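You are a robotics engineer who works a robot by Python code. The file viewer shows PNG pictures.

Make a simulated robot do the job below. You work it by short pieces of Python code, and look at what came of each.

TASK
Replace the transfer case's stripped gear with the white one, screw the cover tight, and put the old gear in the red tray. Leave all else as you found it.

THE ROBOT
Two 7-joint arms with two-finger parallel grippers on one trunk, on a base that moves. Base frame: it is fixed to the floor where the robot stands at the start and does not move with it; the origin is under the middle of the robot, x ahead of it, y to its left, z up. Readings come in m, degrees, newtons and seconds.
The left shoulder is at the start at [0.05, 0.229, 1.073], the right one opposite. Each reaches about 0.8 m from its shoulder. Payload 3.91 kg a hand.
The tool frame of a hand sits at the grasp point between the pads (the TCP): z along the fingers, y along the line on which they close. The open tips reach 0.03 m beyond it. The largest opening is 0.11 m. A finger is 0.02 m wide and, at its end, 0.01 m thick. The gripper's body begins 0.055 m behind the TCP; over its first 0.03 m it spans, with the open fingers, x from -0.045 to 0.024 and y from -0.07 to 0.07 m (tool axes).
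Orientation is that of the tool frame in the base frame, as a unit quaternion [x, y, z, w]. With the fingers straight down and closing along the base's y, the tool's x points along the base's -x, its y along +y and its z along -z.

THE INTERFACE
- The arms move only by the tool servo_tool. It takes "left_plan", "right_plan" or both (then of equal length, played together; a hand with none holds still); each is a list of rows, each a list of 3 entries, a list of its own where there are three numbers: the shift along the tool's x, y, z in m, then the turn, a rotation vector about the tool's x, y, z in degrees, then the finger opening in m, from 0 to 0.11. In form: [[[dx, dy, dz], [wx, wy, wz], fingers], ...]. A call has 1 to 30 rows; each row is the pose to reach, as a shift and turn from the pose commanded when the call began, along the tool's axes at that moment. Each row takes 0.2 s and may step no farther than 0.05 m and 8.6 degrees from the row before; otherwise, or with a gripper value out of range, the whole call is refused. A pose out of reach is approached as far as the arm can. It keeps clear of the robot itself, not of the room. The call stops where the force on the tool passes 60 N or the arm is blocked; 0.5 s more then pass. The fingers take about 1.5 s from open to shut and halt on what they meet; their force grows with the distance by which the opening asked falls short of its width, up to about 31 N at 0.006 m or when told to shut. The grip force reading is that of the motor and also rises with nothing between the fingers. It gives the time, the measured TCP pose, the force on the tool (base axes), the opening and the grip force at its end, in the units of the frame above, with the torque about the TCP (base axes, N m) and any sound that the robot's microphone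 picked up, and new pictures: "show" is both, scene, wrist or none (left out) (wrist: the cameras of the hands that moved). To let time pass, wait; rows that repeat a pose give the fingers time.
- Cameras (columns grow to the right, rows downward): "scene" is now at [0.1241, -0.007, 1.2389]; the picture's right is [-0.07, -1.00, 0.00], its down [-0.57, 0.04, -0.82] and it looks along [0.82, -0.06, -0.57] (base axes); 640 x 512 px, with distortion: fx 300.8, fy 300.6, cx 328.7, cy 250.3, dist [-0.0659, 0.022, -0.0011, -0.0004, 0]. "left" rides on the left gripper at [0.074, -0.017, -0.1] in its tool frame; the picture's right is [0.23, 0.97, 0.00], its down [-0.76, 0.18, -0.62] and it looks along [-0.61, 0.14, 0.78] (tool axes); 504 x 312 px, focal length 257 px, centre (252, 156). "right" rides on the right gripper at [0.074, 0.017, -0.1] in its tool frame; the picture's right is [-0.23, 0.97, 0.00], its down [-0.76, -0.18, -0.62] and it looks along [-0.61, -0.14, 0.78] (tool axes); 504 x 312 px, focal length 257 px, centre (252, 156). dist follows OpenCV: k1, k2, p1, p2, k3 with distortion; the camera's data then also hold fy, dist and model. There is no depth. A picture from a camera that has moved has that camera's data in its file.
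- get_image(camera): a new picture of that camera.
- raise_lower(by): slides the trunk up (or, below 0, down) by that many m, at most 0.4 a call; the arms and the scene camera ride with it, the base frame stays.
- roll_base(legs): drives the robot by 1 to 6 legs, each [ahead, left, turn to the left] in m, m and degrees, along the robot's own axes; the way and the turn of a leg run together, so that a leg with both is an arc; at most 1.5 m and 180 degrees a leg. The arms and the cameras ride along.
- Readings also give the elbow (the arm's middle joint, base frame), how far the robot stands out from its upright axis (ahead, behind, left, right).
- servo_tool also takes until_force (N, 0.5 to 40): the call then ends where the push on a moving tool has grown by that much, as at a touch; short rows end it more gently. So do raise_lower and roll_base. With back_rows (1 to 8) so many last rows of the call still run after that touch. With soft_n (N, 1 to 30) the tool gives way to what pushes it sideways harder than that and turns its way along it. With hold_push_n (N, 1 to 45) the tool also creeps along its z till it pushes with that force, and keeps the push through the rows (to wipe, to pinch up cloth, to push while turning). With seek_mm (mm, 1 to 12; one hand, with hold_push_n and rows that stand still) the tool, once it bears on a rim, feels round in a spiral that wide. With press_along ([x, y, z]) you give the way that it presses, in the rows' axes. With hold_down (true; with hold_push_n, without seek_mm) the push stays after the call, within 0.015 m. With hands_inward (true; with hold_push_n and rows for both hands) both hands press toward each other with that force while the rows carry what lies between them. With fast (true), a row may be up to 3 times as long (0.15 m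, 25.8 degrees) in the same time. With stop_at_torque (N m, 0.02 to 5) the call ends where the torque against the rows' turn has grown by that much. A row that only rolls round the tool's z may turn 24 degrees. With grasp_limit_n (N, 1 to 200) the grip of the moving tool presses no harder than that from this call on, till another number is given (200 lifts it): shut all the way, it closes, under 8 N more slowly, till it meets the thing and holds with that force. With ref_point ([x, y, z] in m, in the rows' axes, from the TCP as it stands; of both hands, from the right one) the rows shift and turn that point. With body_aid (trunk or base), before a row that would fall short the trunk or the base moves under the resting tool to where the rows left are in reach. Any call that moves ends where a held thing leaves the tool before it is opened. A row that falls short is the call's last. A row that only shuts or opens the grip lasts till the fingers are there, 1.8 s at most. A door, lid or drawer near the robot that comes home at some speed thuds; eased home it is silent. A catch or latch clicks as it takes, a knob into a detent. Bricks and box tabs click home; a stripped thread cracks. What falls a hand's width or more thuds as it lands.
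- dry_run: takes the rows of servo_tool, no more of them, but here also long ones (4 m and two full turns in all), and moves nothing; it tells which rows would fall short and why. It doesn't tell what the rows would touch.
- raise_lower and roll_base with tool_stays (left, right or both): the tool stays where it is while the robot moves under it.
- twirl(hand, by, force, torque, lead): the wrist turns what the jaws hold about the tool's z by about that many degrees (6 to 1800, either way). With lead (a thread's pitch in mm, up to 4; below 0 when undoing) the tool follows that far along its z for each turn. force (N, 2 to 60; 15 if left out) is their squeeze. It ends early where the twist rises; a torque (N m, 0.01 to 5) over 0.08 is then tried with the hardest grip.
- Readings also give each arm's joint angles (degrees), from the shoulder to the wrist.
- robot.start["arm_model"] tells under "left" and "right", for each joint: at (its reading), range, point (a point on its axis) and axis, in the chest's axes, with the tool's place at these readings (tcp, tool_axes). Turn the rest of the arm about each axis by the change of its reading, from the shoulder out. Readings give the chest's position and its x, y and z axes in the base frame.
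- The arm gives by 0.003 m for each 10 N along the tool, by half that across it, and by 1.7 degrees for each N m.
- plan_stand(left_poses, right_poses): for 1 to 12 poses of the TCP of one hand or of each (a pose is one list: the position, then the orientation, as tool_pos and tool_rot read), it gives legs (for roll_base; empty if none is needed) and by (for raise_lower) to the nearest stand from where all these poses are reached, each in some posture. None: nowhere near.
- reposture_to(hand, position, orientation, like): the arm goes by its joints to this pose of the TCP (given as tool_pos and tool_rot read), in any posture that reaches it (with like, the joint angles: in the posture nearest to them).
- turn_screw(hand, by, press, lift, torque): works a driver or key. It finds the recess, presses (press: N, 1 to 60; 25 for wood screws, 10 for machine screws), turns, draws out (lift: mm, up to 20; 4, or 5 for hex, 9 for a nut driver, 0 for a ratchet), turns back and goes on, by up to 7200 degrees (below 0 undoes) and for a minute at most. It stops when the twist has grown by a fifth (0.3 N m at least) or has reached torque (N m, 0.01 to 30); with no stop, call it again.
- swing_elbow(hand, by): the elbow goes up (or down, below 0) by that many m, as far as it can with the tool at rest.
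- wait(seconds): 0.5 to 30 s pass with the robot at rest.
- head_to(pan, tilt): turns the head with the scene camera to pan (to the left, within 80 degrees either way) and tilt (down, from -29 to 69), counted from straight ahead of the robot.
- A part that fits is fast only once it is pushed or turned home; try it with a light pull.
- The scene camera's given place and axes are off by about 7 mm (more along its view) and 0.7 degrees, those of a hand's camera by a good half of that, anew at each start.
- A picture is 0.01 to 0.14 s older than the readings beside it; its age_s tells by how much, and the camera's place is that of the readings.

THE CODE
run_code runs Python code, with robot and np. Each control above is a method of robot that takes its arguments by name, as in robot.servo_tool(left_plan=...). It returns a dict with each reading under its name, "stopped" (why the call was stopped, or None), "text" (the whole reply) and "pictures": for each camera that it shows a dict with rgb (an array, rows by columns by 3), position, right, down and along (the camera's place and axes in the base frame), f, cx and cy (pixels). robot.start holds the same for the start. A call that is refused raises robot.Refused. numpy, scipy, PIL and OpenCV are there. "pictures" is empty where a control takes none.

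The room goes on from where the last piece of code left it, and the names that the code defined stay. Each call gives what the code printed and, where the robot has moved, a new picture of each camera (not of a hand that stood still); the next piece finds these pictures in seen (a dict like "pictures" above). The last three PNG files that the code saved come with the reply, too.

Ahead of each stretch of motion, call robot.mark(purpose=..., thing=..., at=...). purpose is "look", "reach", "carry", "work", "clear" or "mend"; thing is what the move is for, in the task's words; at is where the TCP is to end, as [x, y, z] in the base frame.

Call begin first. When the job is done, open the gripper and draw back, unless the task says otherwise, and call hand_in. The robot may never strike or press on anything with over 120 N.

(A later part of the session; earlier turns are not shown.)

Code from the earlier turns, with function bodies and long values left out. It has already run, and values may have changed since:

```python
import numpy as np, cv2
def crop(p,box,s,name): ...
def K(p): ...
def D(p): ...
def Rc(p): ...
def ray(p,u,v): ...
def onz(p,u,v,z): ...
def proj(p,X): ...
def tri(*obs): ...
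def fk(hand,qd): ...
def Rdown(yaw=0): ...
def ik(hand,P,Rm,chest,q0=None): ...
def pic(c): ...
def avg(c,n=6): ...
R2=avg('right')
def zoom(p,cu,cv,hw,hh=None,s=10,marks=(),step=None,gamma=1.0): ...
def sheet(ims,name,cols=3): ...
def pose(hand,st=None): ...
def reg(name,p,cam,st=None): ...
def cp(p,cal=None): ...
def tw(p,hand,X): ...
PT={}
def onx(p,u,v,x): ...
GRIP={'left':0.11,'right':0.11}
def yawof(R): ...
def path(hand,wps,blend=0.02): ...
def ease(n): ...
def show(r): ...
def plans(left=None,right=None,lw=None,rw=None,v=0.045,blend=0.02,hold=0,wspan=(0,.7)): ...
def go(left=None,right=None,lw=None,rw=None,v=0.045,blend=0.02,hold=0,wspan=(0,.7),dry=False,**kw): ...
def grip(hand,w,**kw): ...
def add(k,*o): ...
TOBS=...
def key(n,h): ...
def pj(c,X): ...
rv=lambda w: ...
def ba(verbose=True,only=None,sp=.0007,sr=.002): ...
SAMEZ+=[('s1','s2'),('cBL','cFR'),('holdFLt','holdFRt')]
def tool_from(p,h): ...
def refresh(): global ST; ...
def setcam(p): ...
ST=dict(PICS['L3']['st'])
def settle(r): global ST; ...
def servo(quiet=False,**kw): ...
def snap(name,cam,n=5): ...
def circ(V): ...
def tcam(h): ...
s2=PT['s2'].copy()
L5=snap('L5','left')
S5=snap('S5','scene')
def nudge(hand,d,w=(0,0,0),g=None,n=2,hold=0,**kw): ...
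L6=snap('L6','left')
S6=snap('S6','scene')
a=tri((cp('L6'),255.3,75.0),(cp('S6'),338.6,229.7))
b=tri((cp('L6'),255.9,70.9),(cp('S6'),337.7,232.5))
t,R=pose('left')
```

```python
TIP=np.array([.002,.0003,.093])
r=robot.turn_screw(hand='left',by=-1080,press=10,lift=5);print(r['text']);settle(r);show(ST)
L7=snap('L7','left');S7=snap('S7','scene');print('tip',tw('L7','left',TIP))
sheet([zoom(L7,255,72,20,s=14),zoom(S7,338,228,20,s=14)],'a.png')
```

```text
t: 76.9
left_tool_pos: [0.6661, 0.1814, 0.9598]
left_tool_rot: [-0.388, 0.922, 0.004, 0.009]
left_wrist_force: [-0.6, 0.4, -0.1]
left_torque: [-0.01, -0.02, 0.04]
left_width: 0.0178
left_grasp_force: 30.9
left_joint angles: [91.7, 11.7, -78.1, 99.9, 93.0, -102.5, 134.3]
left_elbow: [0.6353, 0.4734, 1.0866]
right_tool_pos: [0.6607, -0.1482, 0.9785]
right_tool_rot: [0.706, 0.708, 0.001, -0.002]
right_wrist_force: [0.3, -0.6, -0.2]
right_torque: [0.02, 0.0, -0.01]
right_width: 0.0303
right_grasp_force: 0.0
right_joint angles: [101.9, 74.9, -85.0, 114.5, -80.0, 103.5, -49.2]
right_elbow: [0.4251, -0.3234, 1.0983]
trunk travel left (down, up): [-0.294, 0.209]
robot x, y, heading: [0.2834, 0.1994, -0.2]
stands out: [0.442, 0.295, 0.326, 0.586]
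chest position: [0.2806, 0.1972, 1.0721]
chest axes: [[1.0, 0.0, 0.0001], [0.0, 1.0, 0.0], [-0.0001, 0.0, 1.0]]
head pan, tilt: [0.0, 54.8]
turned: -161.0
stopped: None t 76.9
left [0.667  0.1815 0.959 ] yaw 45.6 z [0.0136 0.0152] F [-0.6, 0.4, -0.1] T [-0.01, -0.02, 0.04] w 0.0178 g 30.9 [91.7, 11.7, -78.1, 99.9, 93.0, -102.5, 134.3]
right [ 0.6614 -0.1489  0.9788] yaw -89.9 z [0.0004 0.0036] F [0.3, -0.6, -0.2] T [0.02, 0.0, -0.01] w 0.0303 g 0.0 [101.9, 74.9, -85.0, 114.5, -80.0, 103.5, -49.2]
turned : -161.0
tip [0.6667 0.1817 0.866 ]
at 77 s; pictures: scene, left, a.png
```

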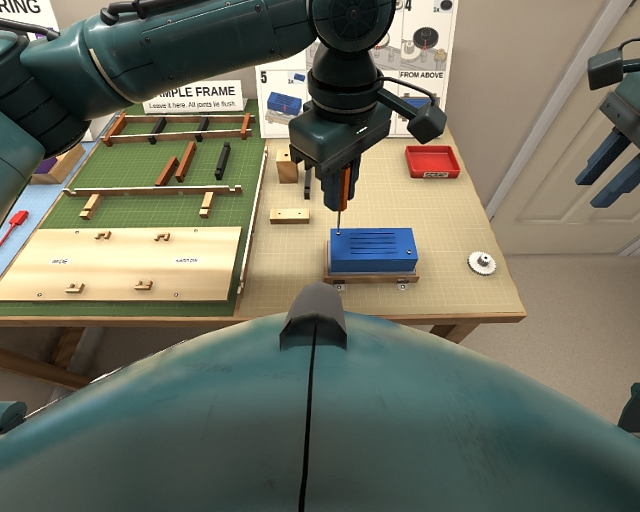

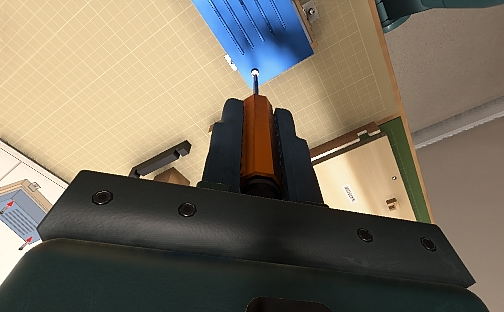

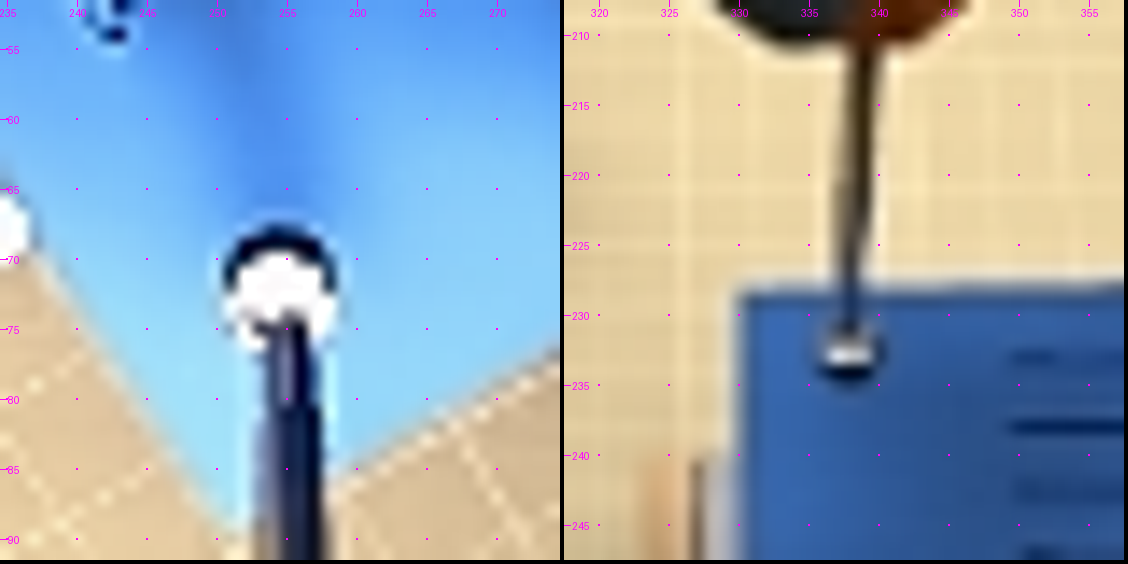

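```python
b=tri((cp('L5'),200.4,153.0),(cp('S5'),408.7,251.3));print(b,s2)
s2=(b[0]+s2)/2;s2[2]=0.8602;s1=np.array([.6668,.181,.8602])
def tipto(P,yaw,off=None): return (np.array(P)-Rdown(yaw)@(TIP if off is None else off),yaw)
A=dict(left=[tipto(s1+[0,0,.02],40),tipto(s2+[0,0,.02],-85),tipto(s2+[0,0,.008],-90)],blend=.01)
go(**A,dry=True)
robot.mark(purpose='carry',thing='screwdriver',at=A['left'][-1][0].tolist())
go(**A)
L8=snap('L8','left');S8=snap('S8','scene');print('tip',tw('L8','left',TIP))
sheet([zoom(L8,255,74,15,s=16),zoom(S8,409,247,15,s=16)],'a.png')
```

```text
(array([0.6319, 0.0781, 0.8593]), [array([-0., -0.]), array([ 0., -0.])]) [0.6312 0.0787 0.8607]
every row is in reach
stopped: None t 81.2
left [0.6303 0.0756 0.9609] yaw -90.1 z [ 0.0019 -0.0005] F [-0.1, 0.1, -1.2] T [0.0, 0.06, 0.0] w 0.0178 g 31.1 [94.8, -6.7, -80.4, 87.5, 94.3, -99.2, 4.9]
right [ 0.6616 -0.149   0.9783] yaw -89.9 z [0.0001 0.0036] F [0.1, -0.3, 0.1] T [-0.02, -0.01, 0.01] w 0.0303 g 0.1 [101.9, 74.9, -84.9, 114.4, -80.0, 103.6, -49.2]
left joints allow a turn about the tool's z of : [170.0, -170.0]
tip [0.6307 0.0775 0.8679]
at 81 s; pictures: scene, left, a.png
```

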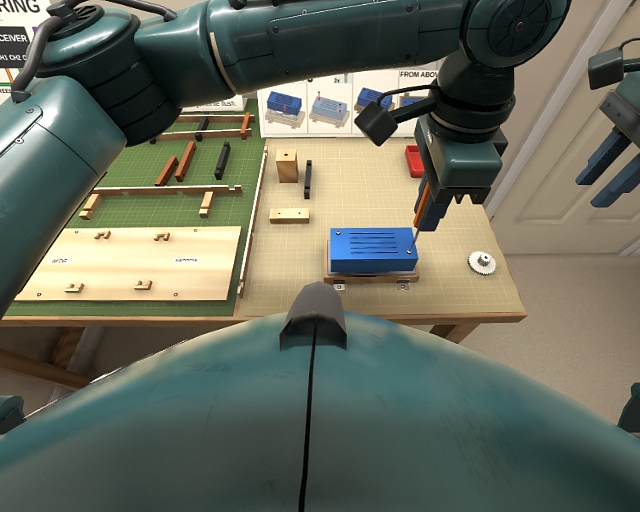

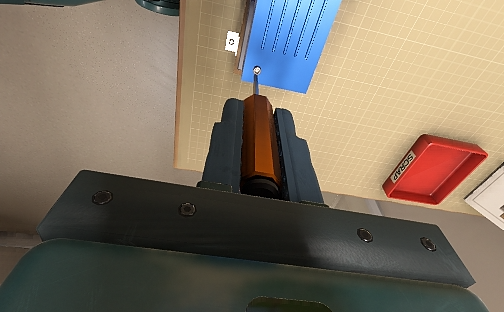

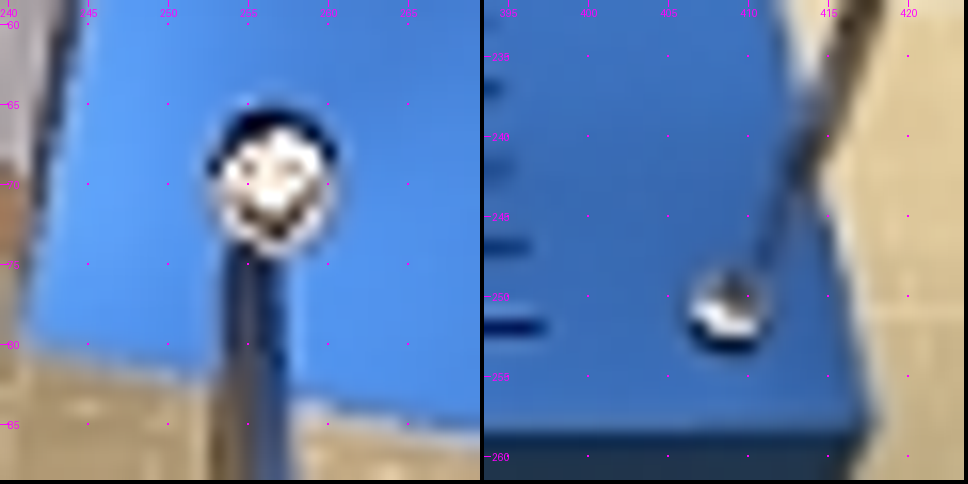

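```python
b=tri((cp('L8'),256.5,70.5),(cp('S8'),408.7,250.4));t,R=pose('left');e=R.T@(b[0]-t)-TIP;print(b,e*1000)
assert np.hypot(e[0],e[1])<.0016 and .003<e[2]<.01
robot.mark(purpose='work',thing='cover screw (near right)',at=[0.631,0.077,0.958])
r=robot.turn_screw(hand='left',by=-360,press=10,lift=5);settle(r);show(ST)
L9=snap('L9','left');S9=snap('S9','scene');print('tip',tw('L9','left',TIP))
sheet([zoom(L9,255,72,20,s=14),zoom(S9,409,247,20,s=14)],'a.png')
```

```text
(array([0.6314, 0.0789, 0.861 ]), [array([-0.,  0.]), array([-0.,  0.])]) [1.3421 0.6203 6.8702]
stopped: None t 143.0
left [0.6328 0.0783 0.9535] yaw 44.3 z [0.0138 0.0133] F [-0.4, -0.2, -0.4] T [-0.04, 0.01, 0.02] w 0.0178 g 30.8 [86.9, -7.7, -75.2, 88.3, 85.6, -105.9, 139.3]
right [ 0.6616 -0.149   0.9787] yaw -89.9 z [0.0003 0.0036] F [-1.0, 0.9, -0.9] T [-0.02, 0.07, -0.01] w 0.0303 g 0.0 [101.3, 75.1, -85.0, 114.7, -80.4, 103.0, -49.2]
turned : -359.0
tip [0.6324 0.0784 0.8605]
at 143 s; pictures: scene, left, a.png
```

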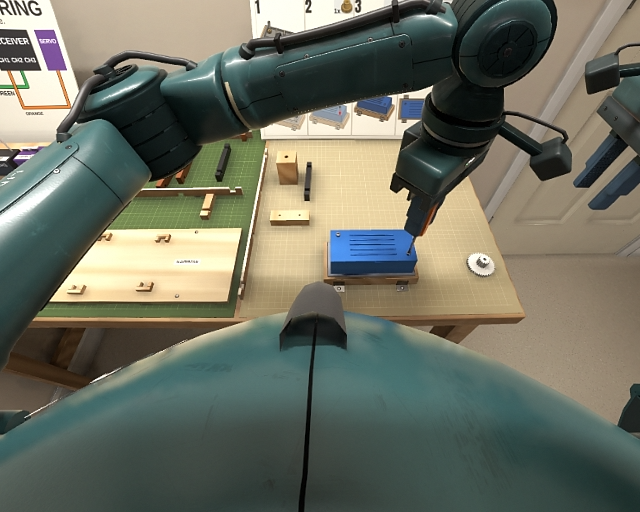

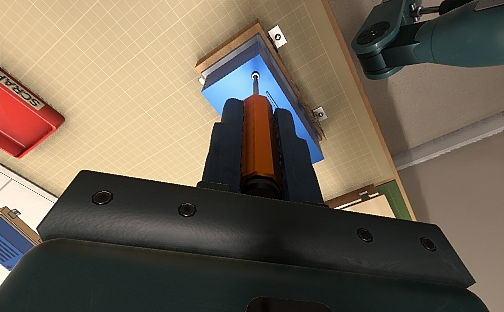

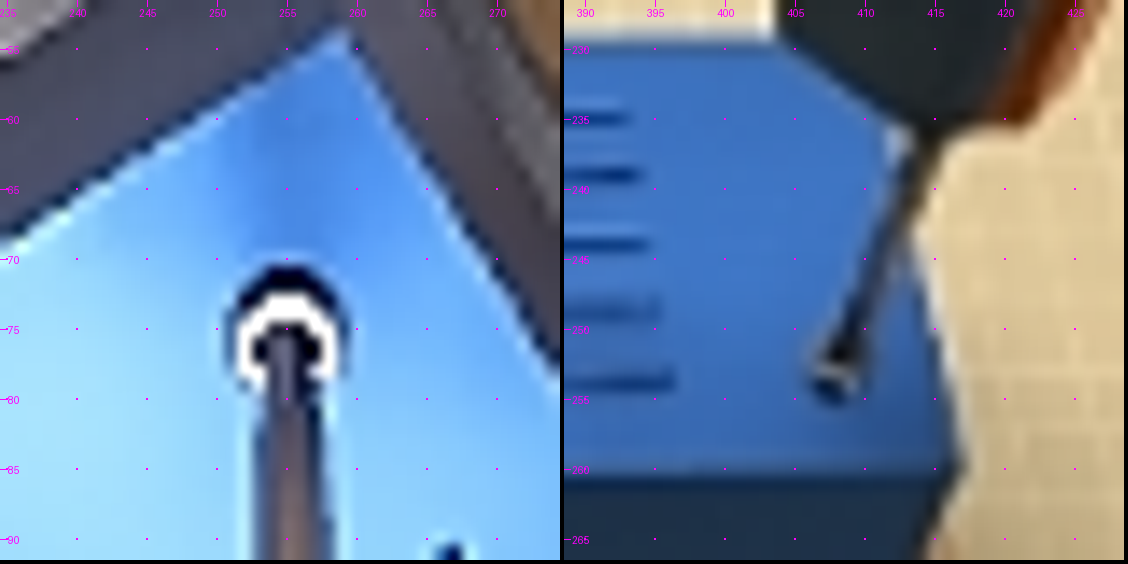

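```python
s2=np.array([.6316,.0785,.8610])
t,R=pose('left')
A=dict(left=[(t+[0,0,.03],None),([.62,.48,1.0],-45)],right=[([s2[0],s2[1]-.015,.93],-90),([s2[0],s2[1],.900],-90)],rw=0.018,blend=.012)
go(**A,dry=True)
robot.mark(purpose='reach',thing='cover screw (near right)',at=[s2[0],s2[1],.900])
go(**A)
R10=snap('R10','right');S10=snap('S10','scene');TR=tcam('right')
sheet([zoom(R10,243,112,30,s=10,marks=[proj(TR,(0,0,z))[0] for z in(.03,.04,.05)],gamma=.8),zoom(S10,412,247,20,s=15,gamma=.8)],'a.png')
```

```text
every row is in reach
stopped: None t 146.3
left [0.6218 0.4806 0.998 ] yaw -45.3 z [ 0.0009 -0.0022] F [-0.2, 0.4, 0.0] T [-0.03, 0.0, 0.02] w 0.0178 g 30.6 [92.8, 69.9, -69.5, 125.5, 104.8, -107.9, 12.9]
right [0.631  0.0786 0.8993] yaw -90.1 z [ 0.0005 -0.0055] F [-0.5, -0.1, -0.1] T [0.0, -0.03, -0.02] w 0.0182 g 0.1 [92.8, 40.5, -90.6, 124.2, -87.6, 90.1, -6.2]
left joints allow a turn about the tool's z of : [180.0, -160.0]
right joints allow a turn about the tool's z of : [180.0, -160.0]
at 146 s; pictures: scene, right, left, a.png
```

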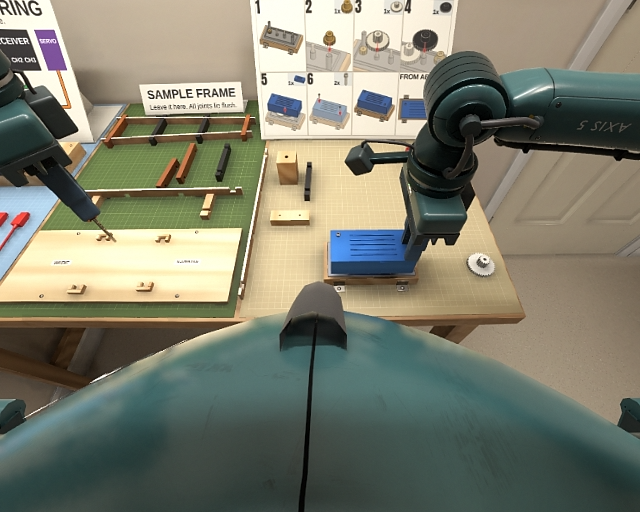

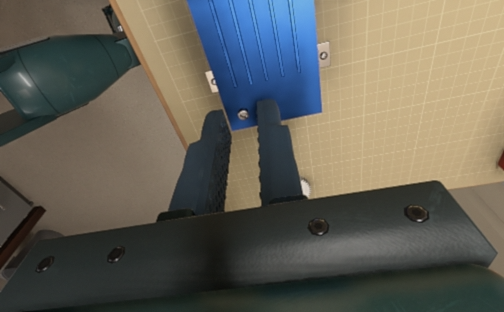

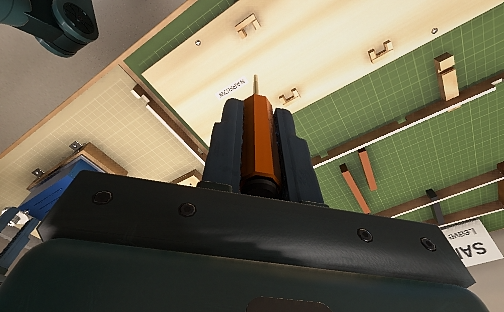

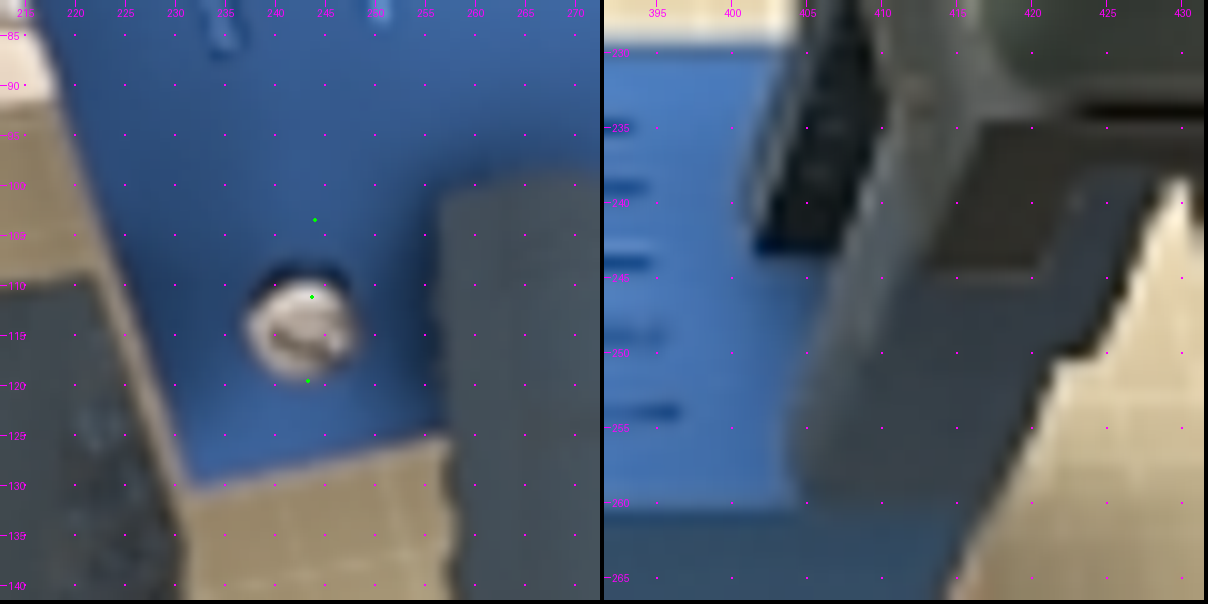

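```python
sheet([zoom(R10,u,v,12,s=14) for u,v in[(321,112),(324,55),(214,81)]]+[zoom(L8,u,v,12,s=14) for u,v in[(231,42),(306,93)]]+[zoom(R2,227,42,12,s=14),zoom(L9,277,37,12,s=14),zoom(L9,321,113,12,s=14)],'a.png',4)
print(S10['position'],ST['chest position'])
```

```text
[0.387  0.1987 1.213 ] [0.2805, 0.1993, 1.078]
at 146 s; pictures: a.png
```

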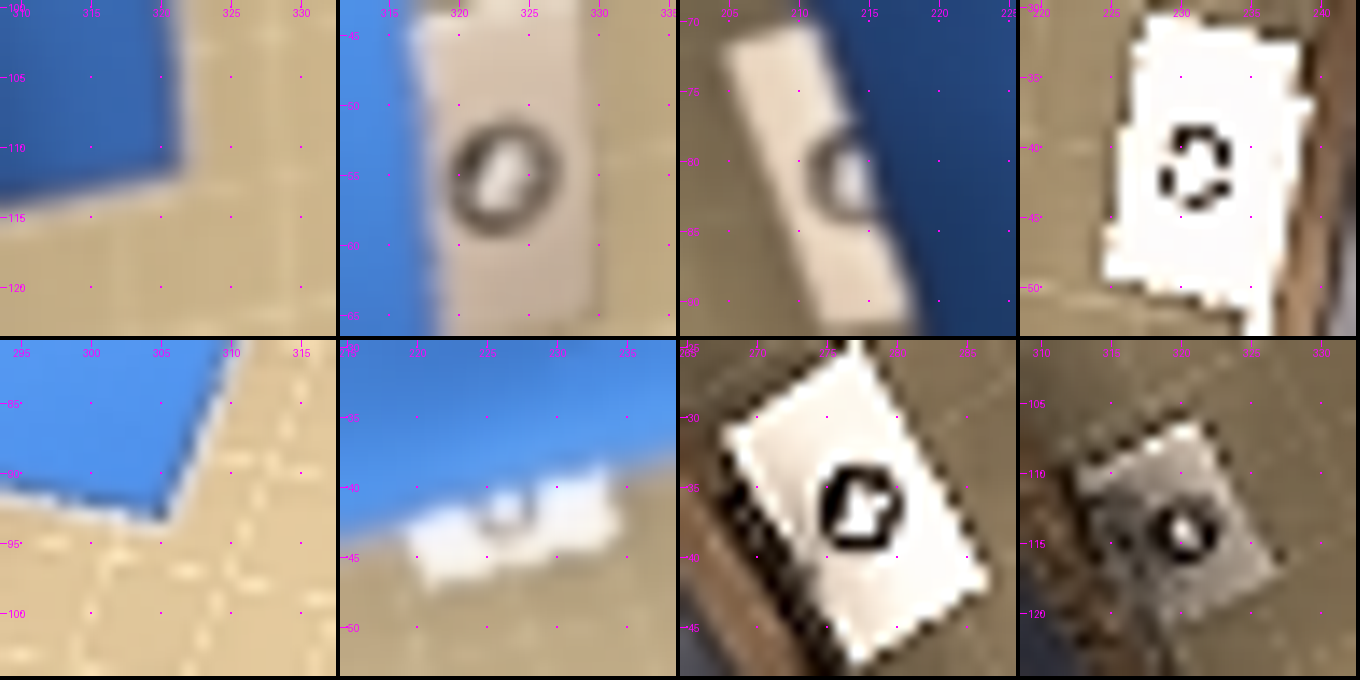

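```python
add('s1',('L5',254,70.2));add('s2',('L5',200.4,153),('L8',256.5,70.5));add('cBL',('L5',269.5,57.5));add('cFR',('L5',190.3,158.2),('L8',241,80.1),('L9',259.1,53.3),('R10',231.3,130.7))
add('cBR',('L8',305.4,93.6),('R10',321.8,112.1));add('brk',('L5',276.7,55));add('bFL',('L5',194.8,35.5),('S2',338.4,286.4),('L9',320.3,114.1))
add('bFR',('L5',187.9,119.2),('S2',402,285.6),('L8',231.1,41.5),('L9',277.3,36.5),('R10',214.1,81));add('bBR',('L3',109.4,155.6),('R10',323.2,55.3),('R2',226.2,41.6))
add('s2u',('L9',255,76.2),('R10',242.7,114.6))
TOBS+=[('R10','right',(.01,-.0091,.03),222,108.5),('R10','right',(-.01,-.0091,.03),231.2,135.5),('R10','right',(.01,.0091,.03),256.5,101.2),('S10','right',(.01,.0091,.03),401.4,243.4)]
SAMEZ+=[('brk','bFL'),('brk','bFR'),('brk','bBR')]
ba()
t,R=pose('right');print(R.T@(PT['s2u']-t))
for z in(.036,.038,.04):print(onz(tcam('right'),242.7,114.6,z))
```

```text
T R2 right [0.0096 0.0559 0.03  ] [-0.0538 -1.0773]
scene [ 3.7945 -0.6971 -9.2271] [ 0.0189 -0.0039  0.2033]
left [-2.2801  0.3864 -8.5444] [-0.464   0.0246  0.1861]
right [ 4.4994 -1.2488  0.3844] [-0.1965  0.2285 -0.0894]
g [-0.0004  0.0008  0.    ] cost 24.265095038466562
 pe L2 [ 0.2 -0.4 -0.2] [ 0.01 -0.03 -0.04]
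 pe L3 [-0.3  0.2  0.1] [-0.03  0.04  0.25]
 pe L5 [-0.2 -0.2  0.1] [-0.02 -0.01 -0.07]
 pe L8 [-0.1 -0.2  0.1] [-0.01 -0.   -0.02]
 pe L9 [-0.9  0.1 -0.1] [-0.01  0.05  0.02]
 pe R10 [ 1.2  0.4 -0.7] [0.01 0.02 0.03]
 pe R2 [0.4 0.5 0.2] [ 0.06 -0.05 -0.06]
 pe R3 [-0.  -0.2  0.2] [ 0.   -0.01 -0.01]
hR [0.7481 0.2476 0.8144]
hL [0.7478 0.2837 0.8144]
wg [ 0.6474 -0.0586  0.8188]
s1 [0.6667 0.1809 0.8609]
cBL [0.6776 0.1934 0.8575]
cBR [0.6787 0.0667 0.8575]
b1 [0.7148 0.4305 0.8079]
b2 [0.7132 0.6511 0.8079]
b3 [0.5872 0.6503 0.8079]
b4 [0.589  0.4297 0.8079]
holdFLb [0.8448 0.2943 0.7988]
s2 [0.6314 0.0786 0.8608]
cFR [0.6208 0.0663 0.8575]
holdFLt [0.8448 0.2943 0.8533]
holdFRt [0.8452 0.2578 0.8532]
cap [0.8634 0.2757 0.9297]
tc [ 0.5557 -0.1072  0.7956]
brk [0.6919 0.1801 0.8001]
bFL [0.6057 0.1795 0.8002]
bFR [0.6067 0.0792 0.8001]
bBR [0.6925 0.0798 0.8001]
s2u [0.6317 0.0785 0.862 ]
[0.0001 0.0007 0.0373]
[-0.     -0.0005  0.036 ]
[-0.0011 -0.0008  0.038 ]
[-0.0022 -0.0012  0.04  ]
at 146 s; pictures: none, as the robot has not moved
```

```python
TR=tcam('right');TL=tcam('left')
robot.mark(purpose='reach',thing='cover screw (near right)',at=[s2[0],s2[1],.8895])
nudge('right',[-.0002,-.0005,.0098],g=0.015,n=3,until_force=4)
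R11=snap('R11','right')
sheet([zoom(R11,243,116,30,s=12,marks=[proj(TR,(0,0,z))[0] for z in(.0268,)],gamma=.7)],'a.png')
```

```text
stopped: None t 147.4
left [0.6219 0.4803 0.9981] yaw -45.1 z [ 0.    -0.002] F [0.0, -0.3, -0.1] T [-0.01, 0.01, -0.01] w 0.0178 g 31.8 [92.9, 69.9, -69.5, 125.5, 104.8, -107.9, 13.0]
right [0.6321 0.0789 0.8901] yaw -90.1 z [ 0.0003 -0.0047] F [0.3, -0.2, 0.7] T [0.0, -0.03, -0.02] w 0.0149 g 0.0 [91.8, 40.4, -91.4, 124.4, -89.1, 89.3, -5.9]
right joints allow a turn about the tool's z of : [170.0, -160.0]
at 147 s; pictures: scene, right, a.png
```

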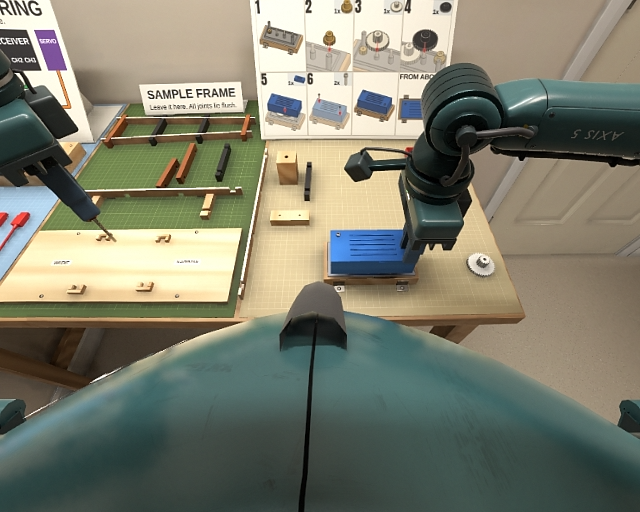

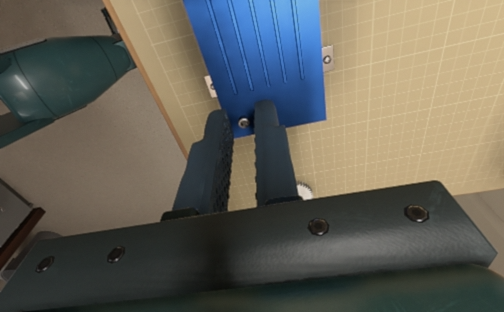

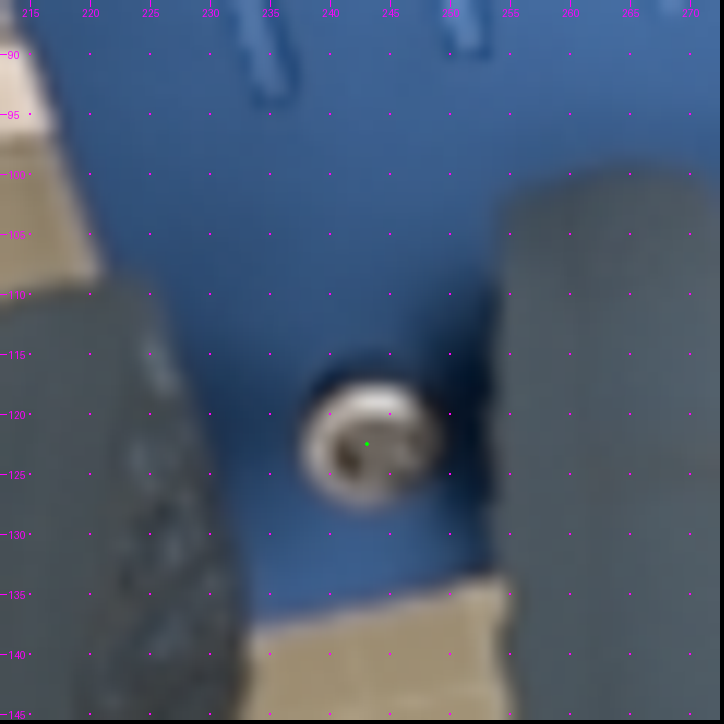

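```python
robot.mark(purpose='work',thing='cover screw (near right)',at=[s2[0],s2[1],.894])
r=robot.twirl(hand='right',by=-1800,force=15,lead=-0.7);settle(r);show(ST)
R12=snap('R12','right');S12=snap('S12','scene')
sheet([zoom(R12,243,116,30,s=12,marks=[proj(TR,(0,0,z))[0] for z in(.0268,)],gamma=.7)],'a.png')
```

```text
stopped: it has come off its thread and is still held t 184.6
left [0.6219 0.4803 0.9981] yaw -45.1 z [-0.0001 -0.002 ] F [-0.2, -0.1, -0.9] T [-0.02, 0.02, 0.0] w 0.0178 g 31.3 [92.8, 69.9, -69.6, 125.5, 104.7, -107.8, 13.0]
right [0.6321 0.0788 0.8972] yaw 49.9 z [-0.0051  0.006 ] F [0.3, 0.5, 0.2] T [0.0, 0.0, 0.02] w 0.0059 g 15.3 [78.4, 39.6, -75.7, 124.2, -93.3, 100.3, -146.6]
fingers rolled : -1040.0
strokes : 7
at 185 s; pictures: scene, right, a.png
```

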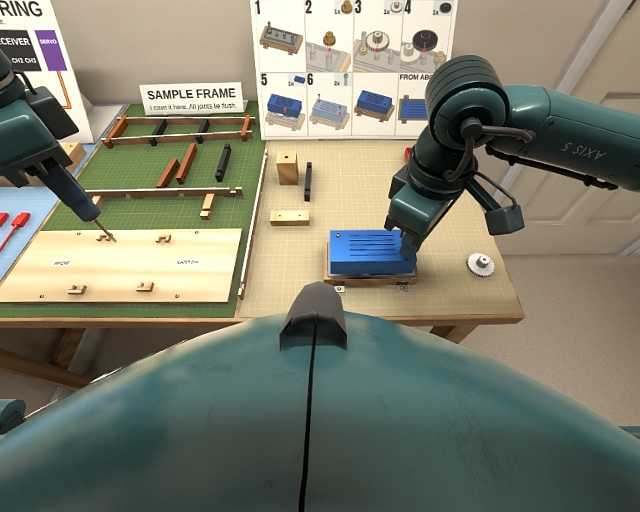

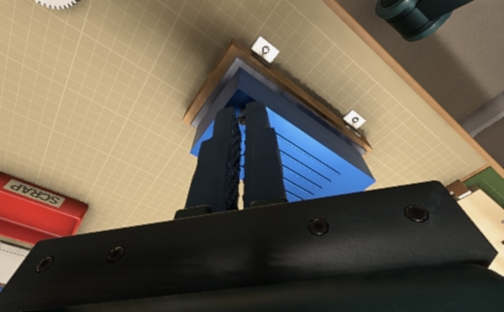

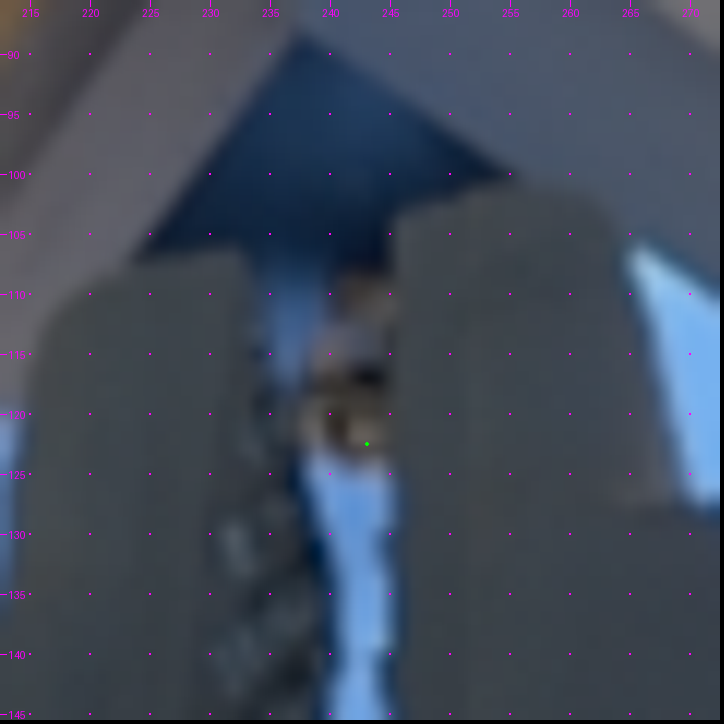

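```python
GRIP['right']=0.0
t,R=pose('right');hR=PT['hR'].copy();hL=PT['hL'].copy()
robot.mark(purpose='carry',thing='cover screw (near right)',at=[hR[0],hR[1],.88])
go(right=[(t+[0,0,.042],None),([hR[0]-.01,hR[1]-.012,.93],0),([hR[0],hR[1],.878],0)],v=.03,blend=.012,grasp_limit_n=15)
R13=snap('R13','right');S13=snap('S13','scene')
sheet([zoom(R13,243,106,25,s=14,marks=[proj(TR,(0,0,z))[0] for z in(.0268,.04,.05,.06)],gamma=.7),zoom(S13,298,202,20,s=16,gamma=.7)],'a.png')
```

```text
stopped: None t 188.0
left [0.6219 0.4803 0.9981] yaw -45.1 z [ 0.0009 -0.0024] F [-0.4, 0.4, -1.1] T [-0.01, 0.0, -0.02] w 0.0178 g 31.2 [92.7, 70.0, -69.6, 125.6, 104.6, -107.7, 13.0]
right [0.7474 0.247  0.8775] yaw 0.4 z [-0.0009  0.0011] F [-0.4, 0.3, 0.2] T [-0.02, 0.0, -0.04] w 0.0059 g 15.6 [84.4, 4.1, -84.5, 77.5, -96.5, 93.8, -107.4]
right joints allow a turn about the tool's z of : [280.0, -60.0]
at 188 s; pictures: scene, right, a.png
```

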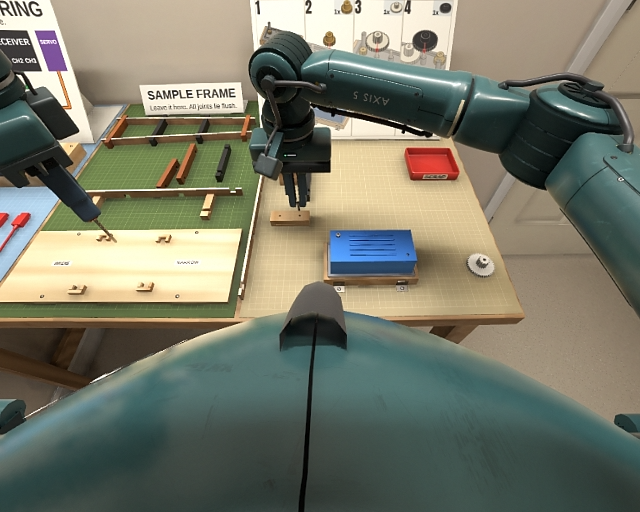

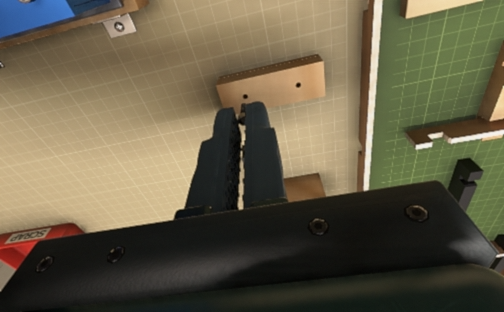

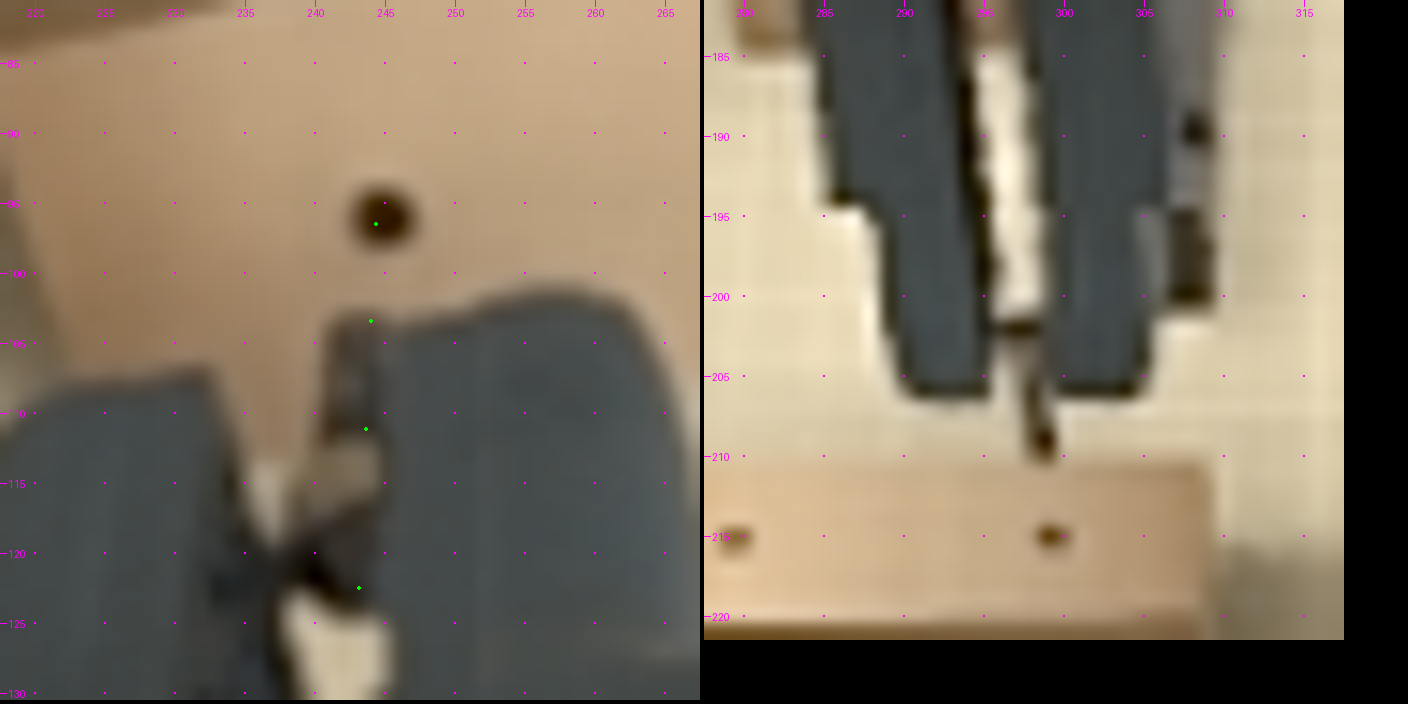

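```python
for z in(.027,.028,.029):print(onz(TR,242.6,119.8,z)*1000,onz(TR,243.2,105.2,z+.0195)*1000)
for z in(.0615,.0625,.0635):print(onz(TR,244.8,96.1,z)*1000)
sheet([zoom(R13,u,v,12,s=14) for u,v in[(298,85),(119,26),(319,174)]]+[zoom(R12,u,v,12,s=14) for u,v in[(265,49),(355,120),(375,180)]],'a.png',3)
```

```text
[ 1.6712  0.1165 27.    ] [ 0.6774 -0.2806 46.5   ]
[ 1.1017 -0.0561 28.    ] [ 0.1774 -0.4328 47.5   ]
[ 0.5321 -0.2287 29.    ] [-0.3226 -0.585  48.5   ]
[-0.4893  0.1553 61.5   ]
[-0.9498  0.0201 62.5   ]
[-1.4103 -0.1152 63.5   ]
at 188 s; pictures: a.png
```

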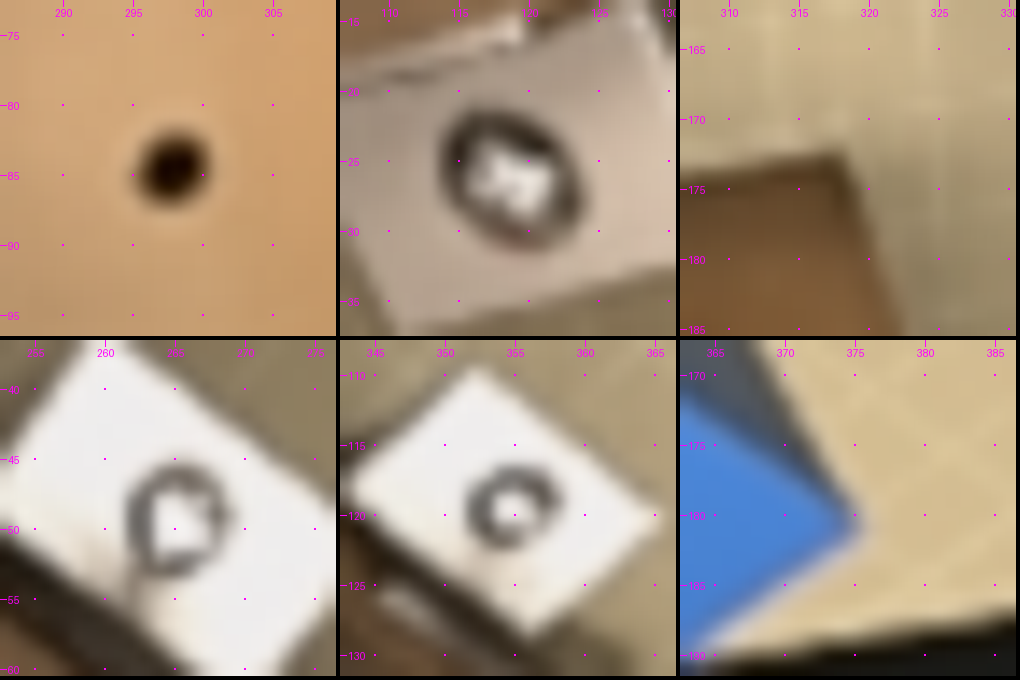

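```python
add('hR',('R13',244.8,96.1));add('hL',('R13',297.9,84.5));add('brk',('R13',118.8,26.3));add('holdFLb',('R13',318.4,172));add('bFR',('R12',265.3,49.3));add('bFL',('R12',354.9,119.3));add('cFR',('R12',237.3,87.8));add('cFL',('R12',375.8,180.3),('S2',330,258.5))
nudge('right',[-.0010,.0004,.0125],n=3)
R14=snap('R14','right');S14=snap('S14','scene')
sheet([zoom(R14,243,108,15,s=22,gamma=.7),zoom(S14,298,210,15,s=22,gamma=.7)],'a.png')
```

```text
stopped: None t 189.0
left [0.6219 0.4803 0.9981] yaw -45.1 z [-0.0001 -0.002 ] F [0.6, -0.2, -0.6] T [-0.01, 0.02, 0.03] w 0.0178 g 30.5 [92.7, 70.0, -69.6, 125.6, 104.6, -107.8, 13.0]
right [0.7482 0.248  0.8662] yaw 0.4 z [ 0.0004 -0.0007] F [0.7, -0.5, 0.8] T [0.04, -0.01, 0.01] w 0.0059 g 15.2 [83.4, 3.9, -85.4, 76.9, -97.4, 92.6, -107.8]
right joints allow a turn about the tool's z of : [290.0, -60.0]
at 189 s; pictures: scene, right, a.png
```

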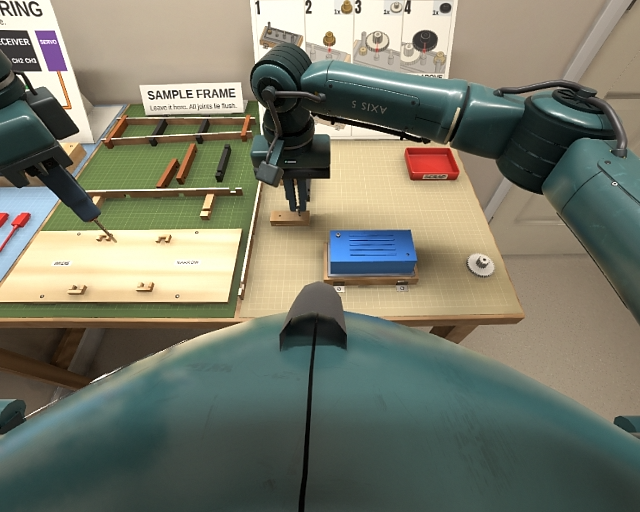

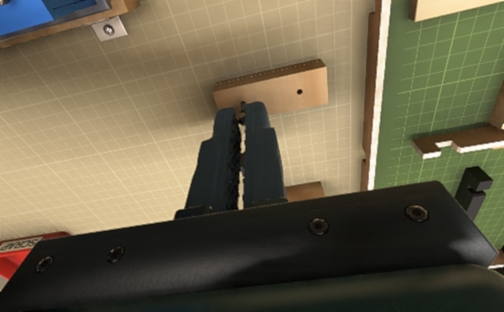

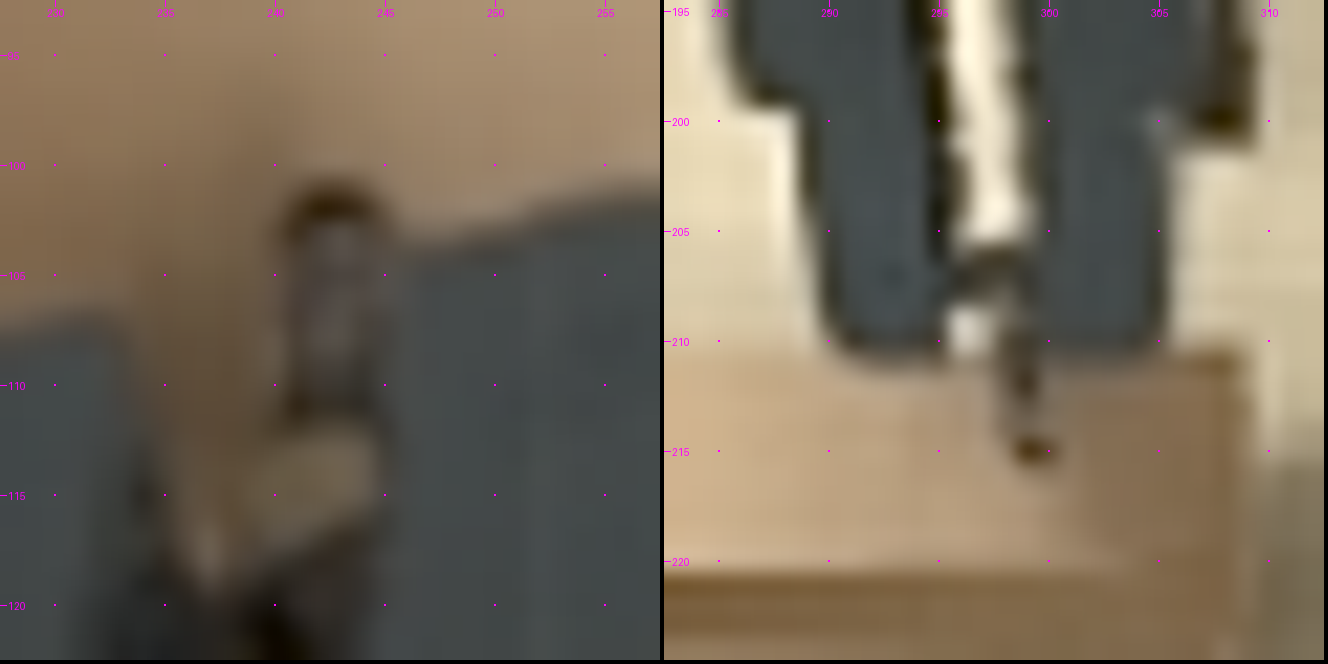

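```python
nudge('right',[0,0,.018],n=9,until_force=2.5)
R15=snap('R15','right');S15=snap('S15','scene')
sheet([zoom(R15,243,112,15,s=22,gamma=.7),zoom(S15,298,210,15,s=22,gamma=.7)],'a.png')
```

```text
stopped: stopped in row 9 (right hand): the force on the tool changed by as much as was asked; the commanded pose now lies on the row's line, as far along as the tool got t 191.3
left [0.6219 0.4803 0.9981] yaw -45.1 z [-0.0001 -0.002 ] F [0.0, -0.2, -1.3] T [0.01, -0.04, -0.01] w 0.0178 g 30.8 [92.7, 70.0, -69.6, 125.6, 104.6, -107.8, 13.0]
right [0.7484 0.2472 0.8515] yaw 0.4 z [-0.0005  0.0003] F [0.0, 0.3, 0.7] T [0.02, -0.02, 0.03] w 0.0059 g 15.8 [82.2, 3.9, -86.3, 76.6, -98.3, 91.3, -108.0]
right joints allow a turn about the tool's z of : [290.0, -60.0]
stopped in row 9 (right hand) : the force on the tool changed by as much as was asked; the commanded pose now lies on the row's line, as far along as the tool got
at 191 s; pictures: scene, right, a.png
```

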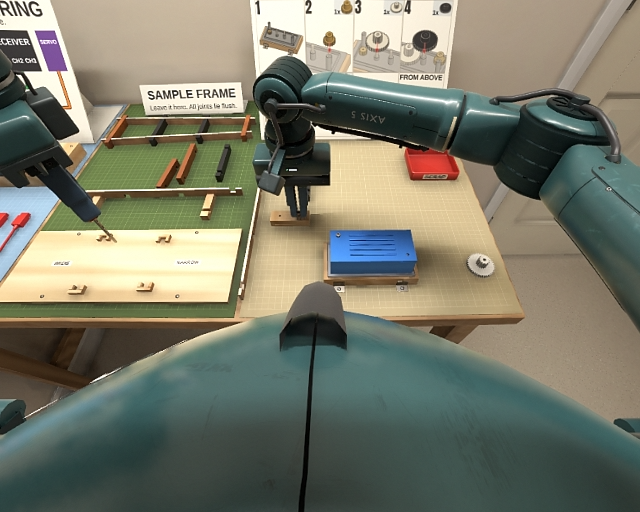

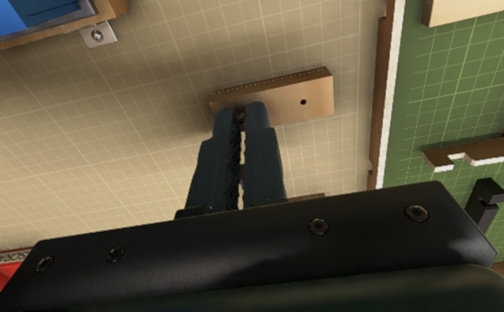

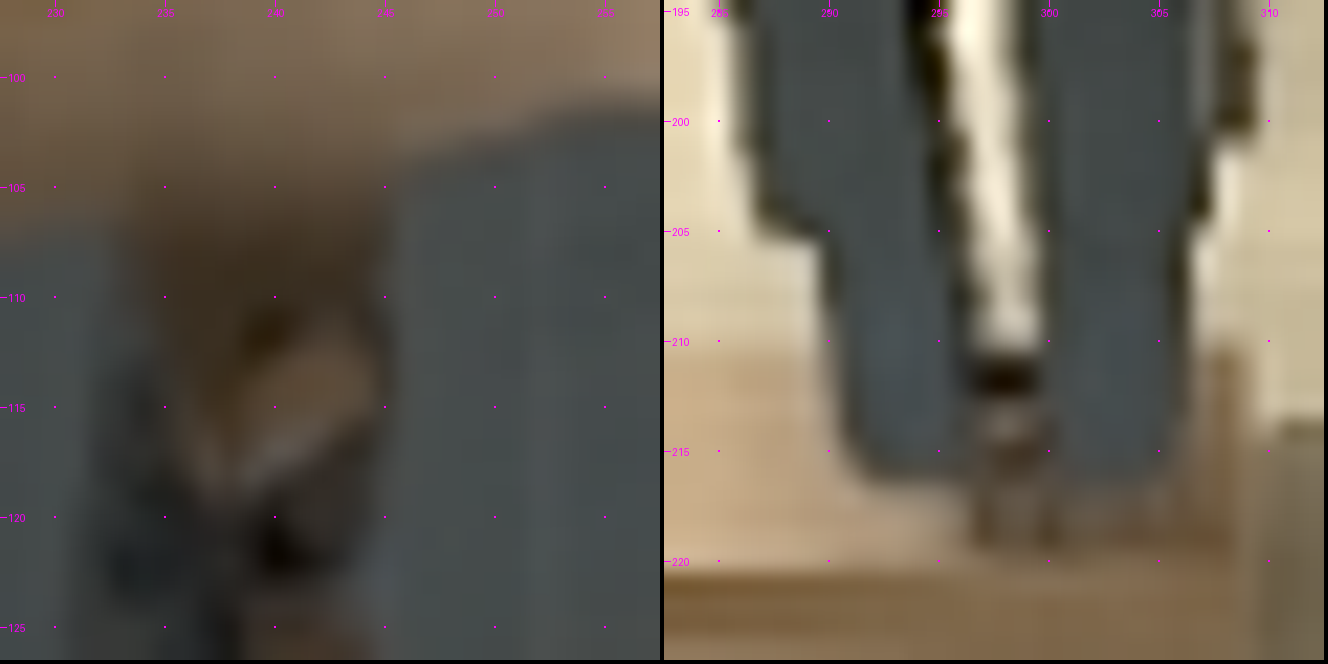

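```python
PARK2=pose('right')
robot.mark(purpose='clear',thing='cover screw (near right)',at=(PARK2[0]+[0,0,.03]).tolist())
grip('right',0.016,quiet=True)
t,R=pose('right');s1=np.array([.6667,.1809,.8615])
robot.mark(purpose='reach',thing='cover screw (far left)',at=[s1[0],s1[1],.899])
go(right=[(t+[0,0,.05],-3),([s1[0]+.005,s1[1]+.005,.92],-85),([s1[0],s1[1],.899],-90)],blend=.015)
R16=snap('R16','right');S16=snap('S16','scene')
sheet([zoom(R16,243,108,30,s=11,marks=[proj(TR,(0,0,z))[0] for z in(.03,.04,.05)],gamma=.8),zoom(S16,298,210,15,s=22,gamma=.8)],'a.png')
```

```text
stopped: None t 195.8
left [0.6219 0.4803 0.9981] yaw -45.1 z [-0.0001 -0.002 ] F [-0.5, 0.6, -0.5] T [0.0, -0.01, -0.01] w 0.0178 g 31.0 [92.7, 70.0, -69.6, 125.6, 104.6, -107.8, 13.0]
right [0.6663 0.1816 0.8994] yaw -90.4 z [-0.0032  0.0046] F [0.3, 0.5, -0.4] T [-0.01, 0.0, -0.03] w 0.0156 g 0.1 [83.2, 19.2, -80.8, 106.4, -94.0, 98.2, -3.3]
right joints allow a turn about the tool's z of : [170.0, -160.0]
at 196 s; pictures: scene, right, a.png
```

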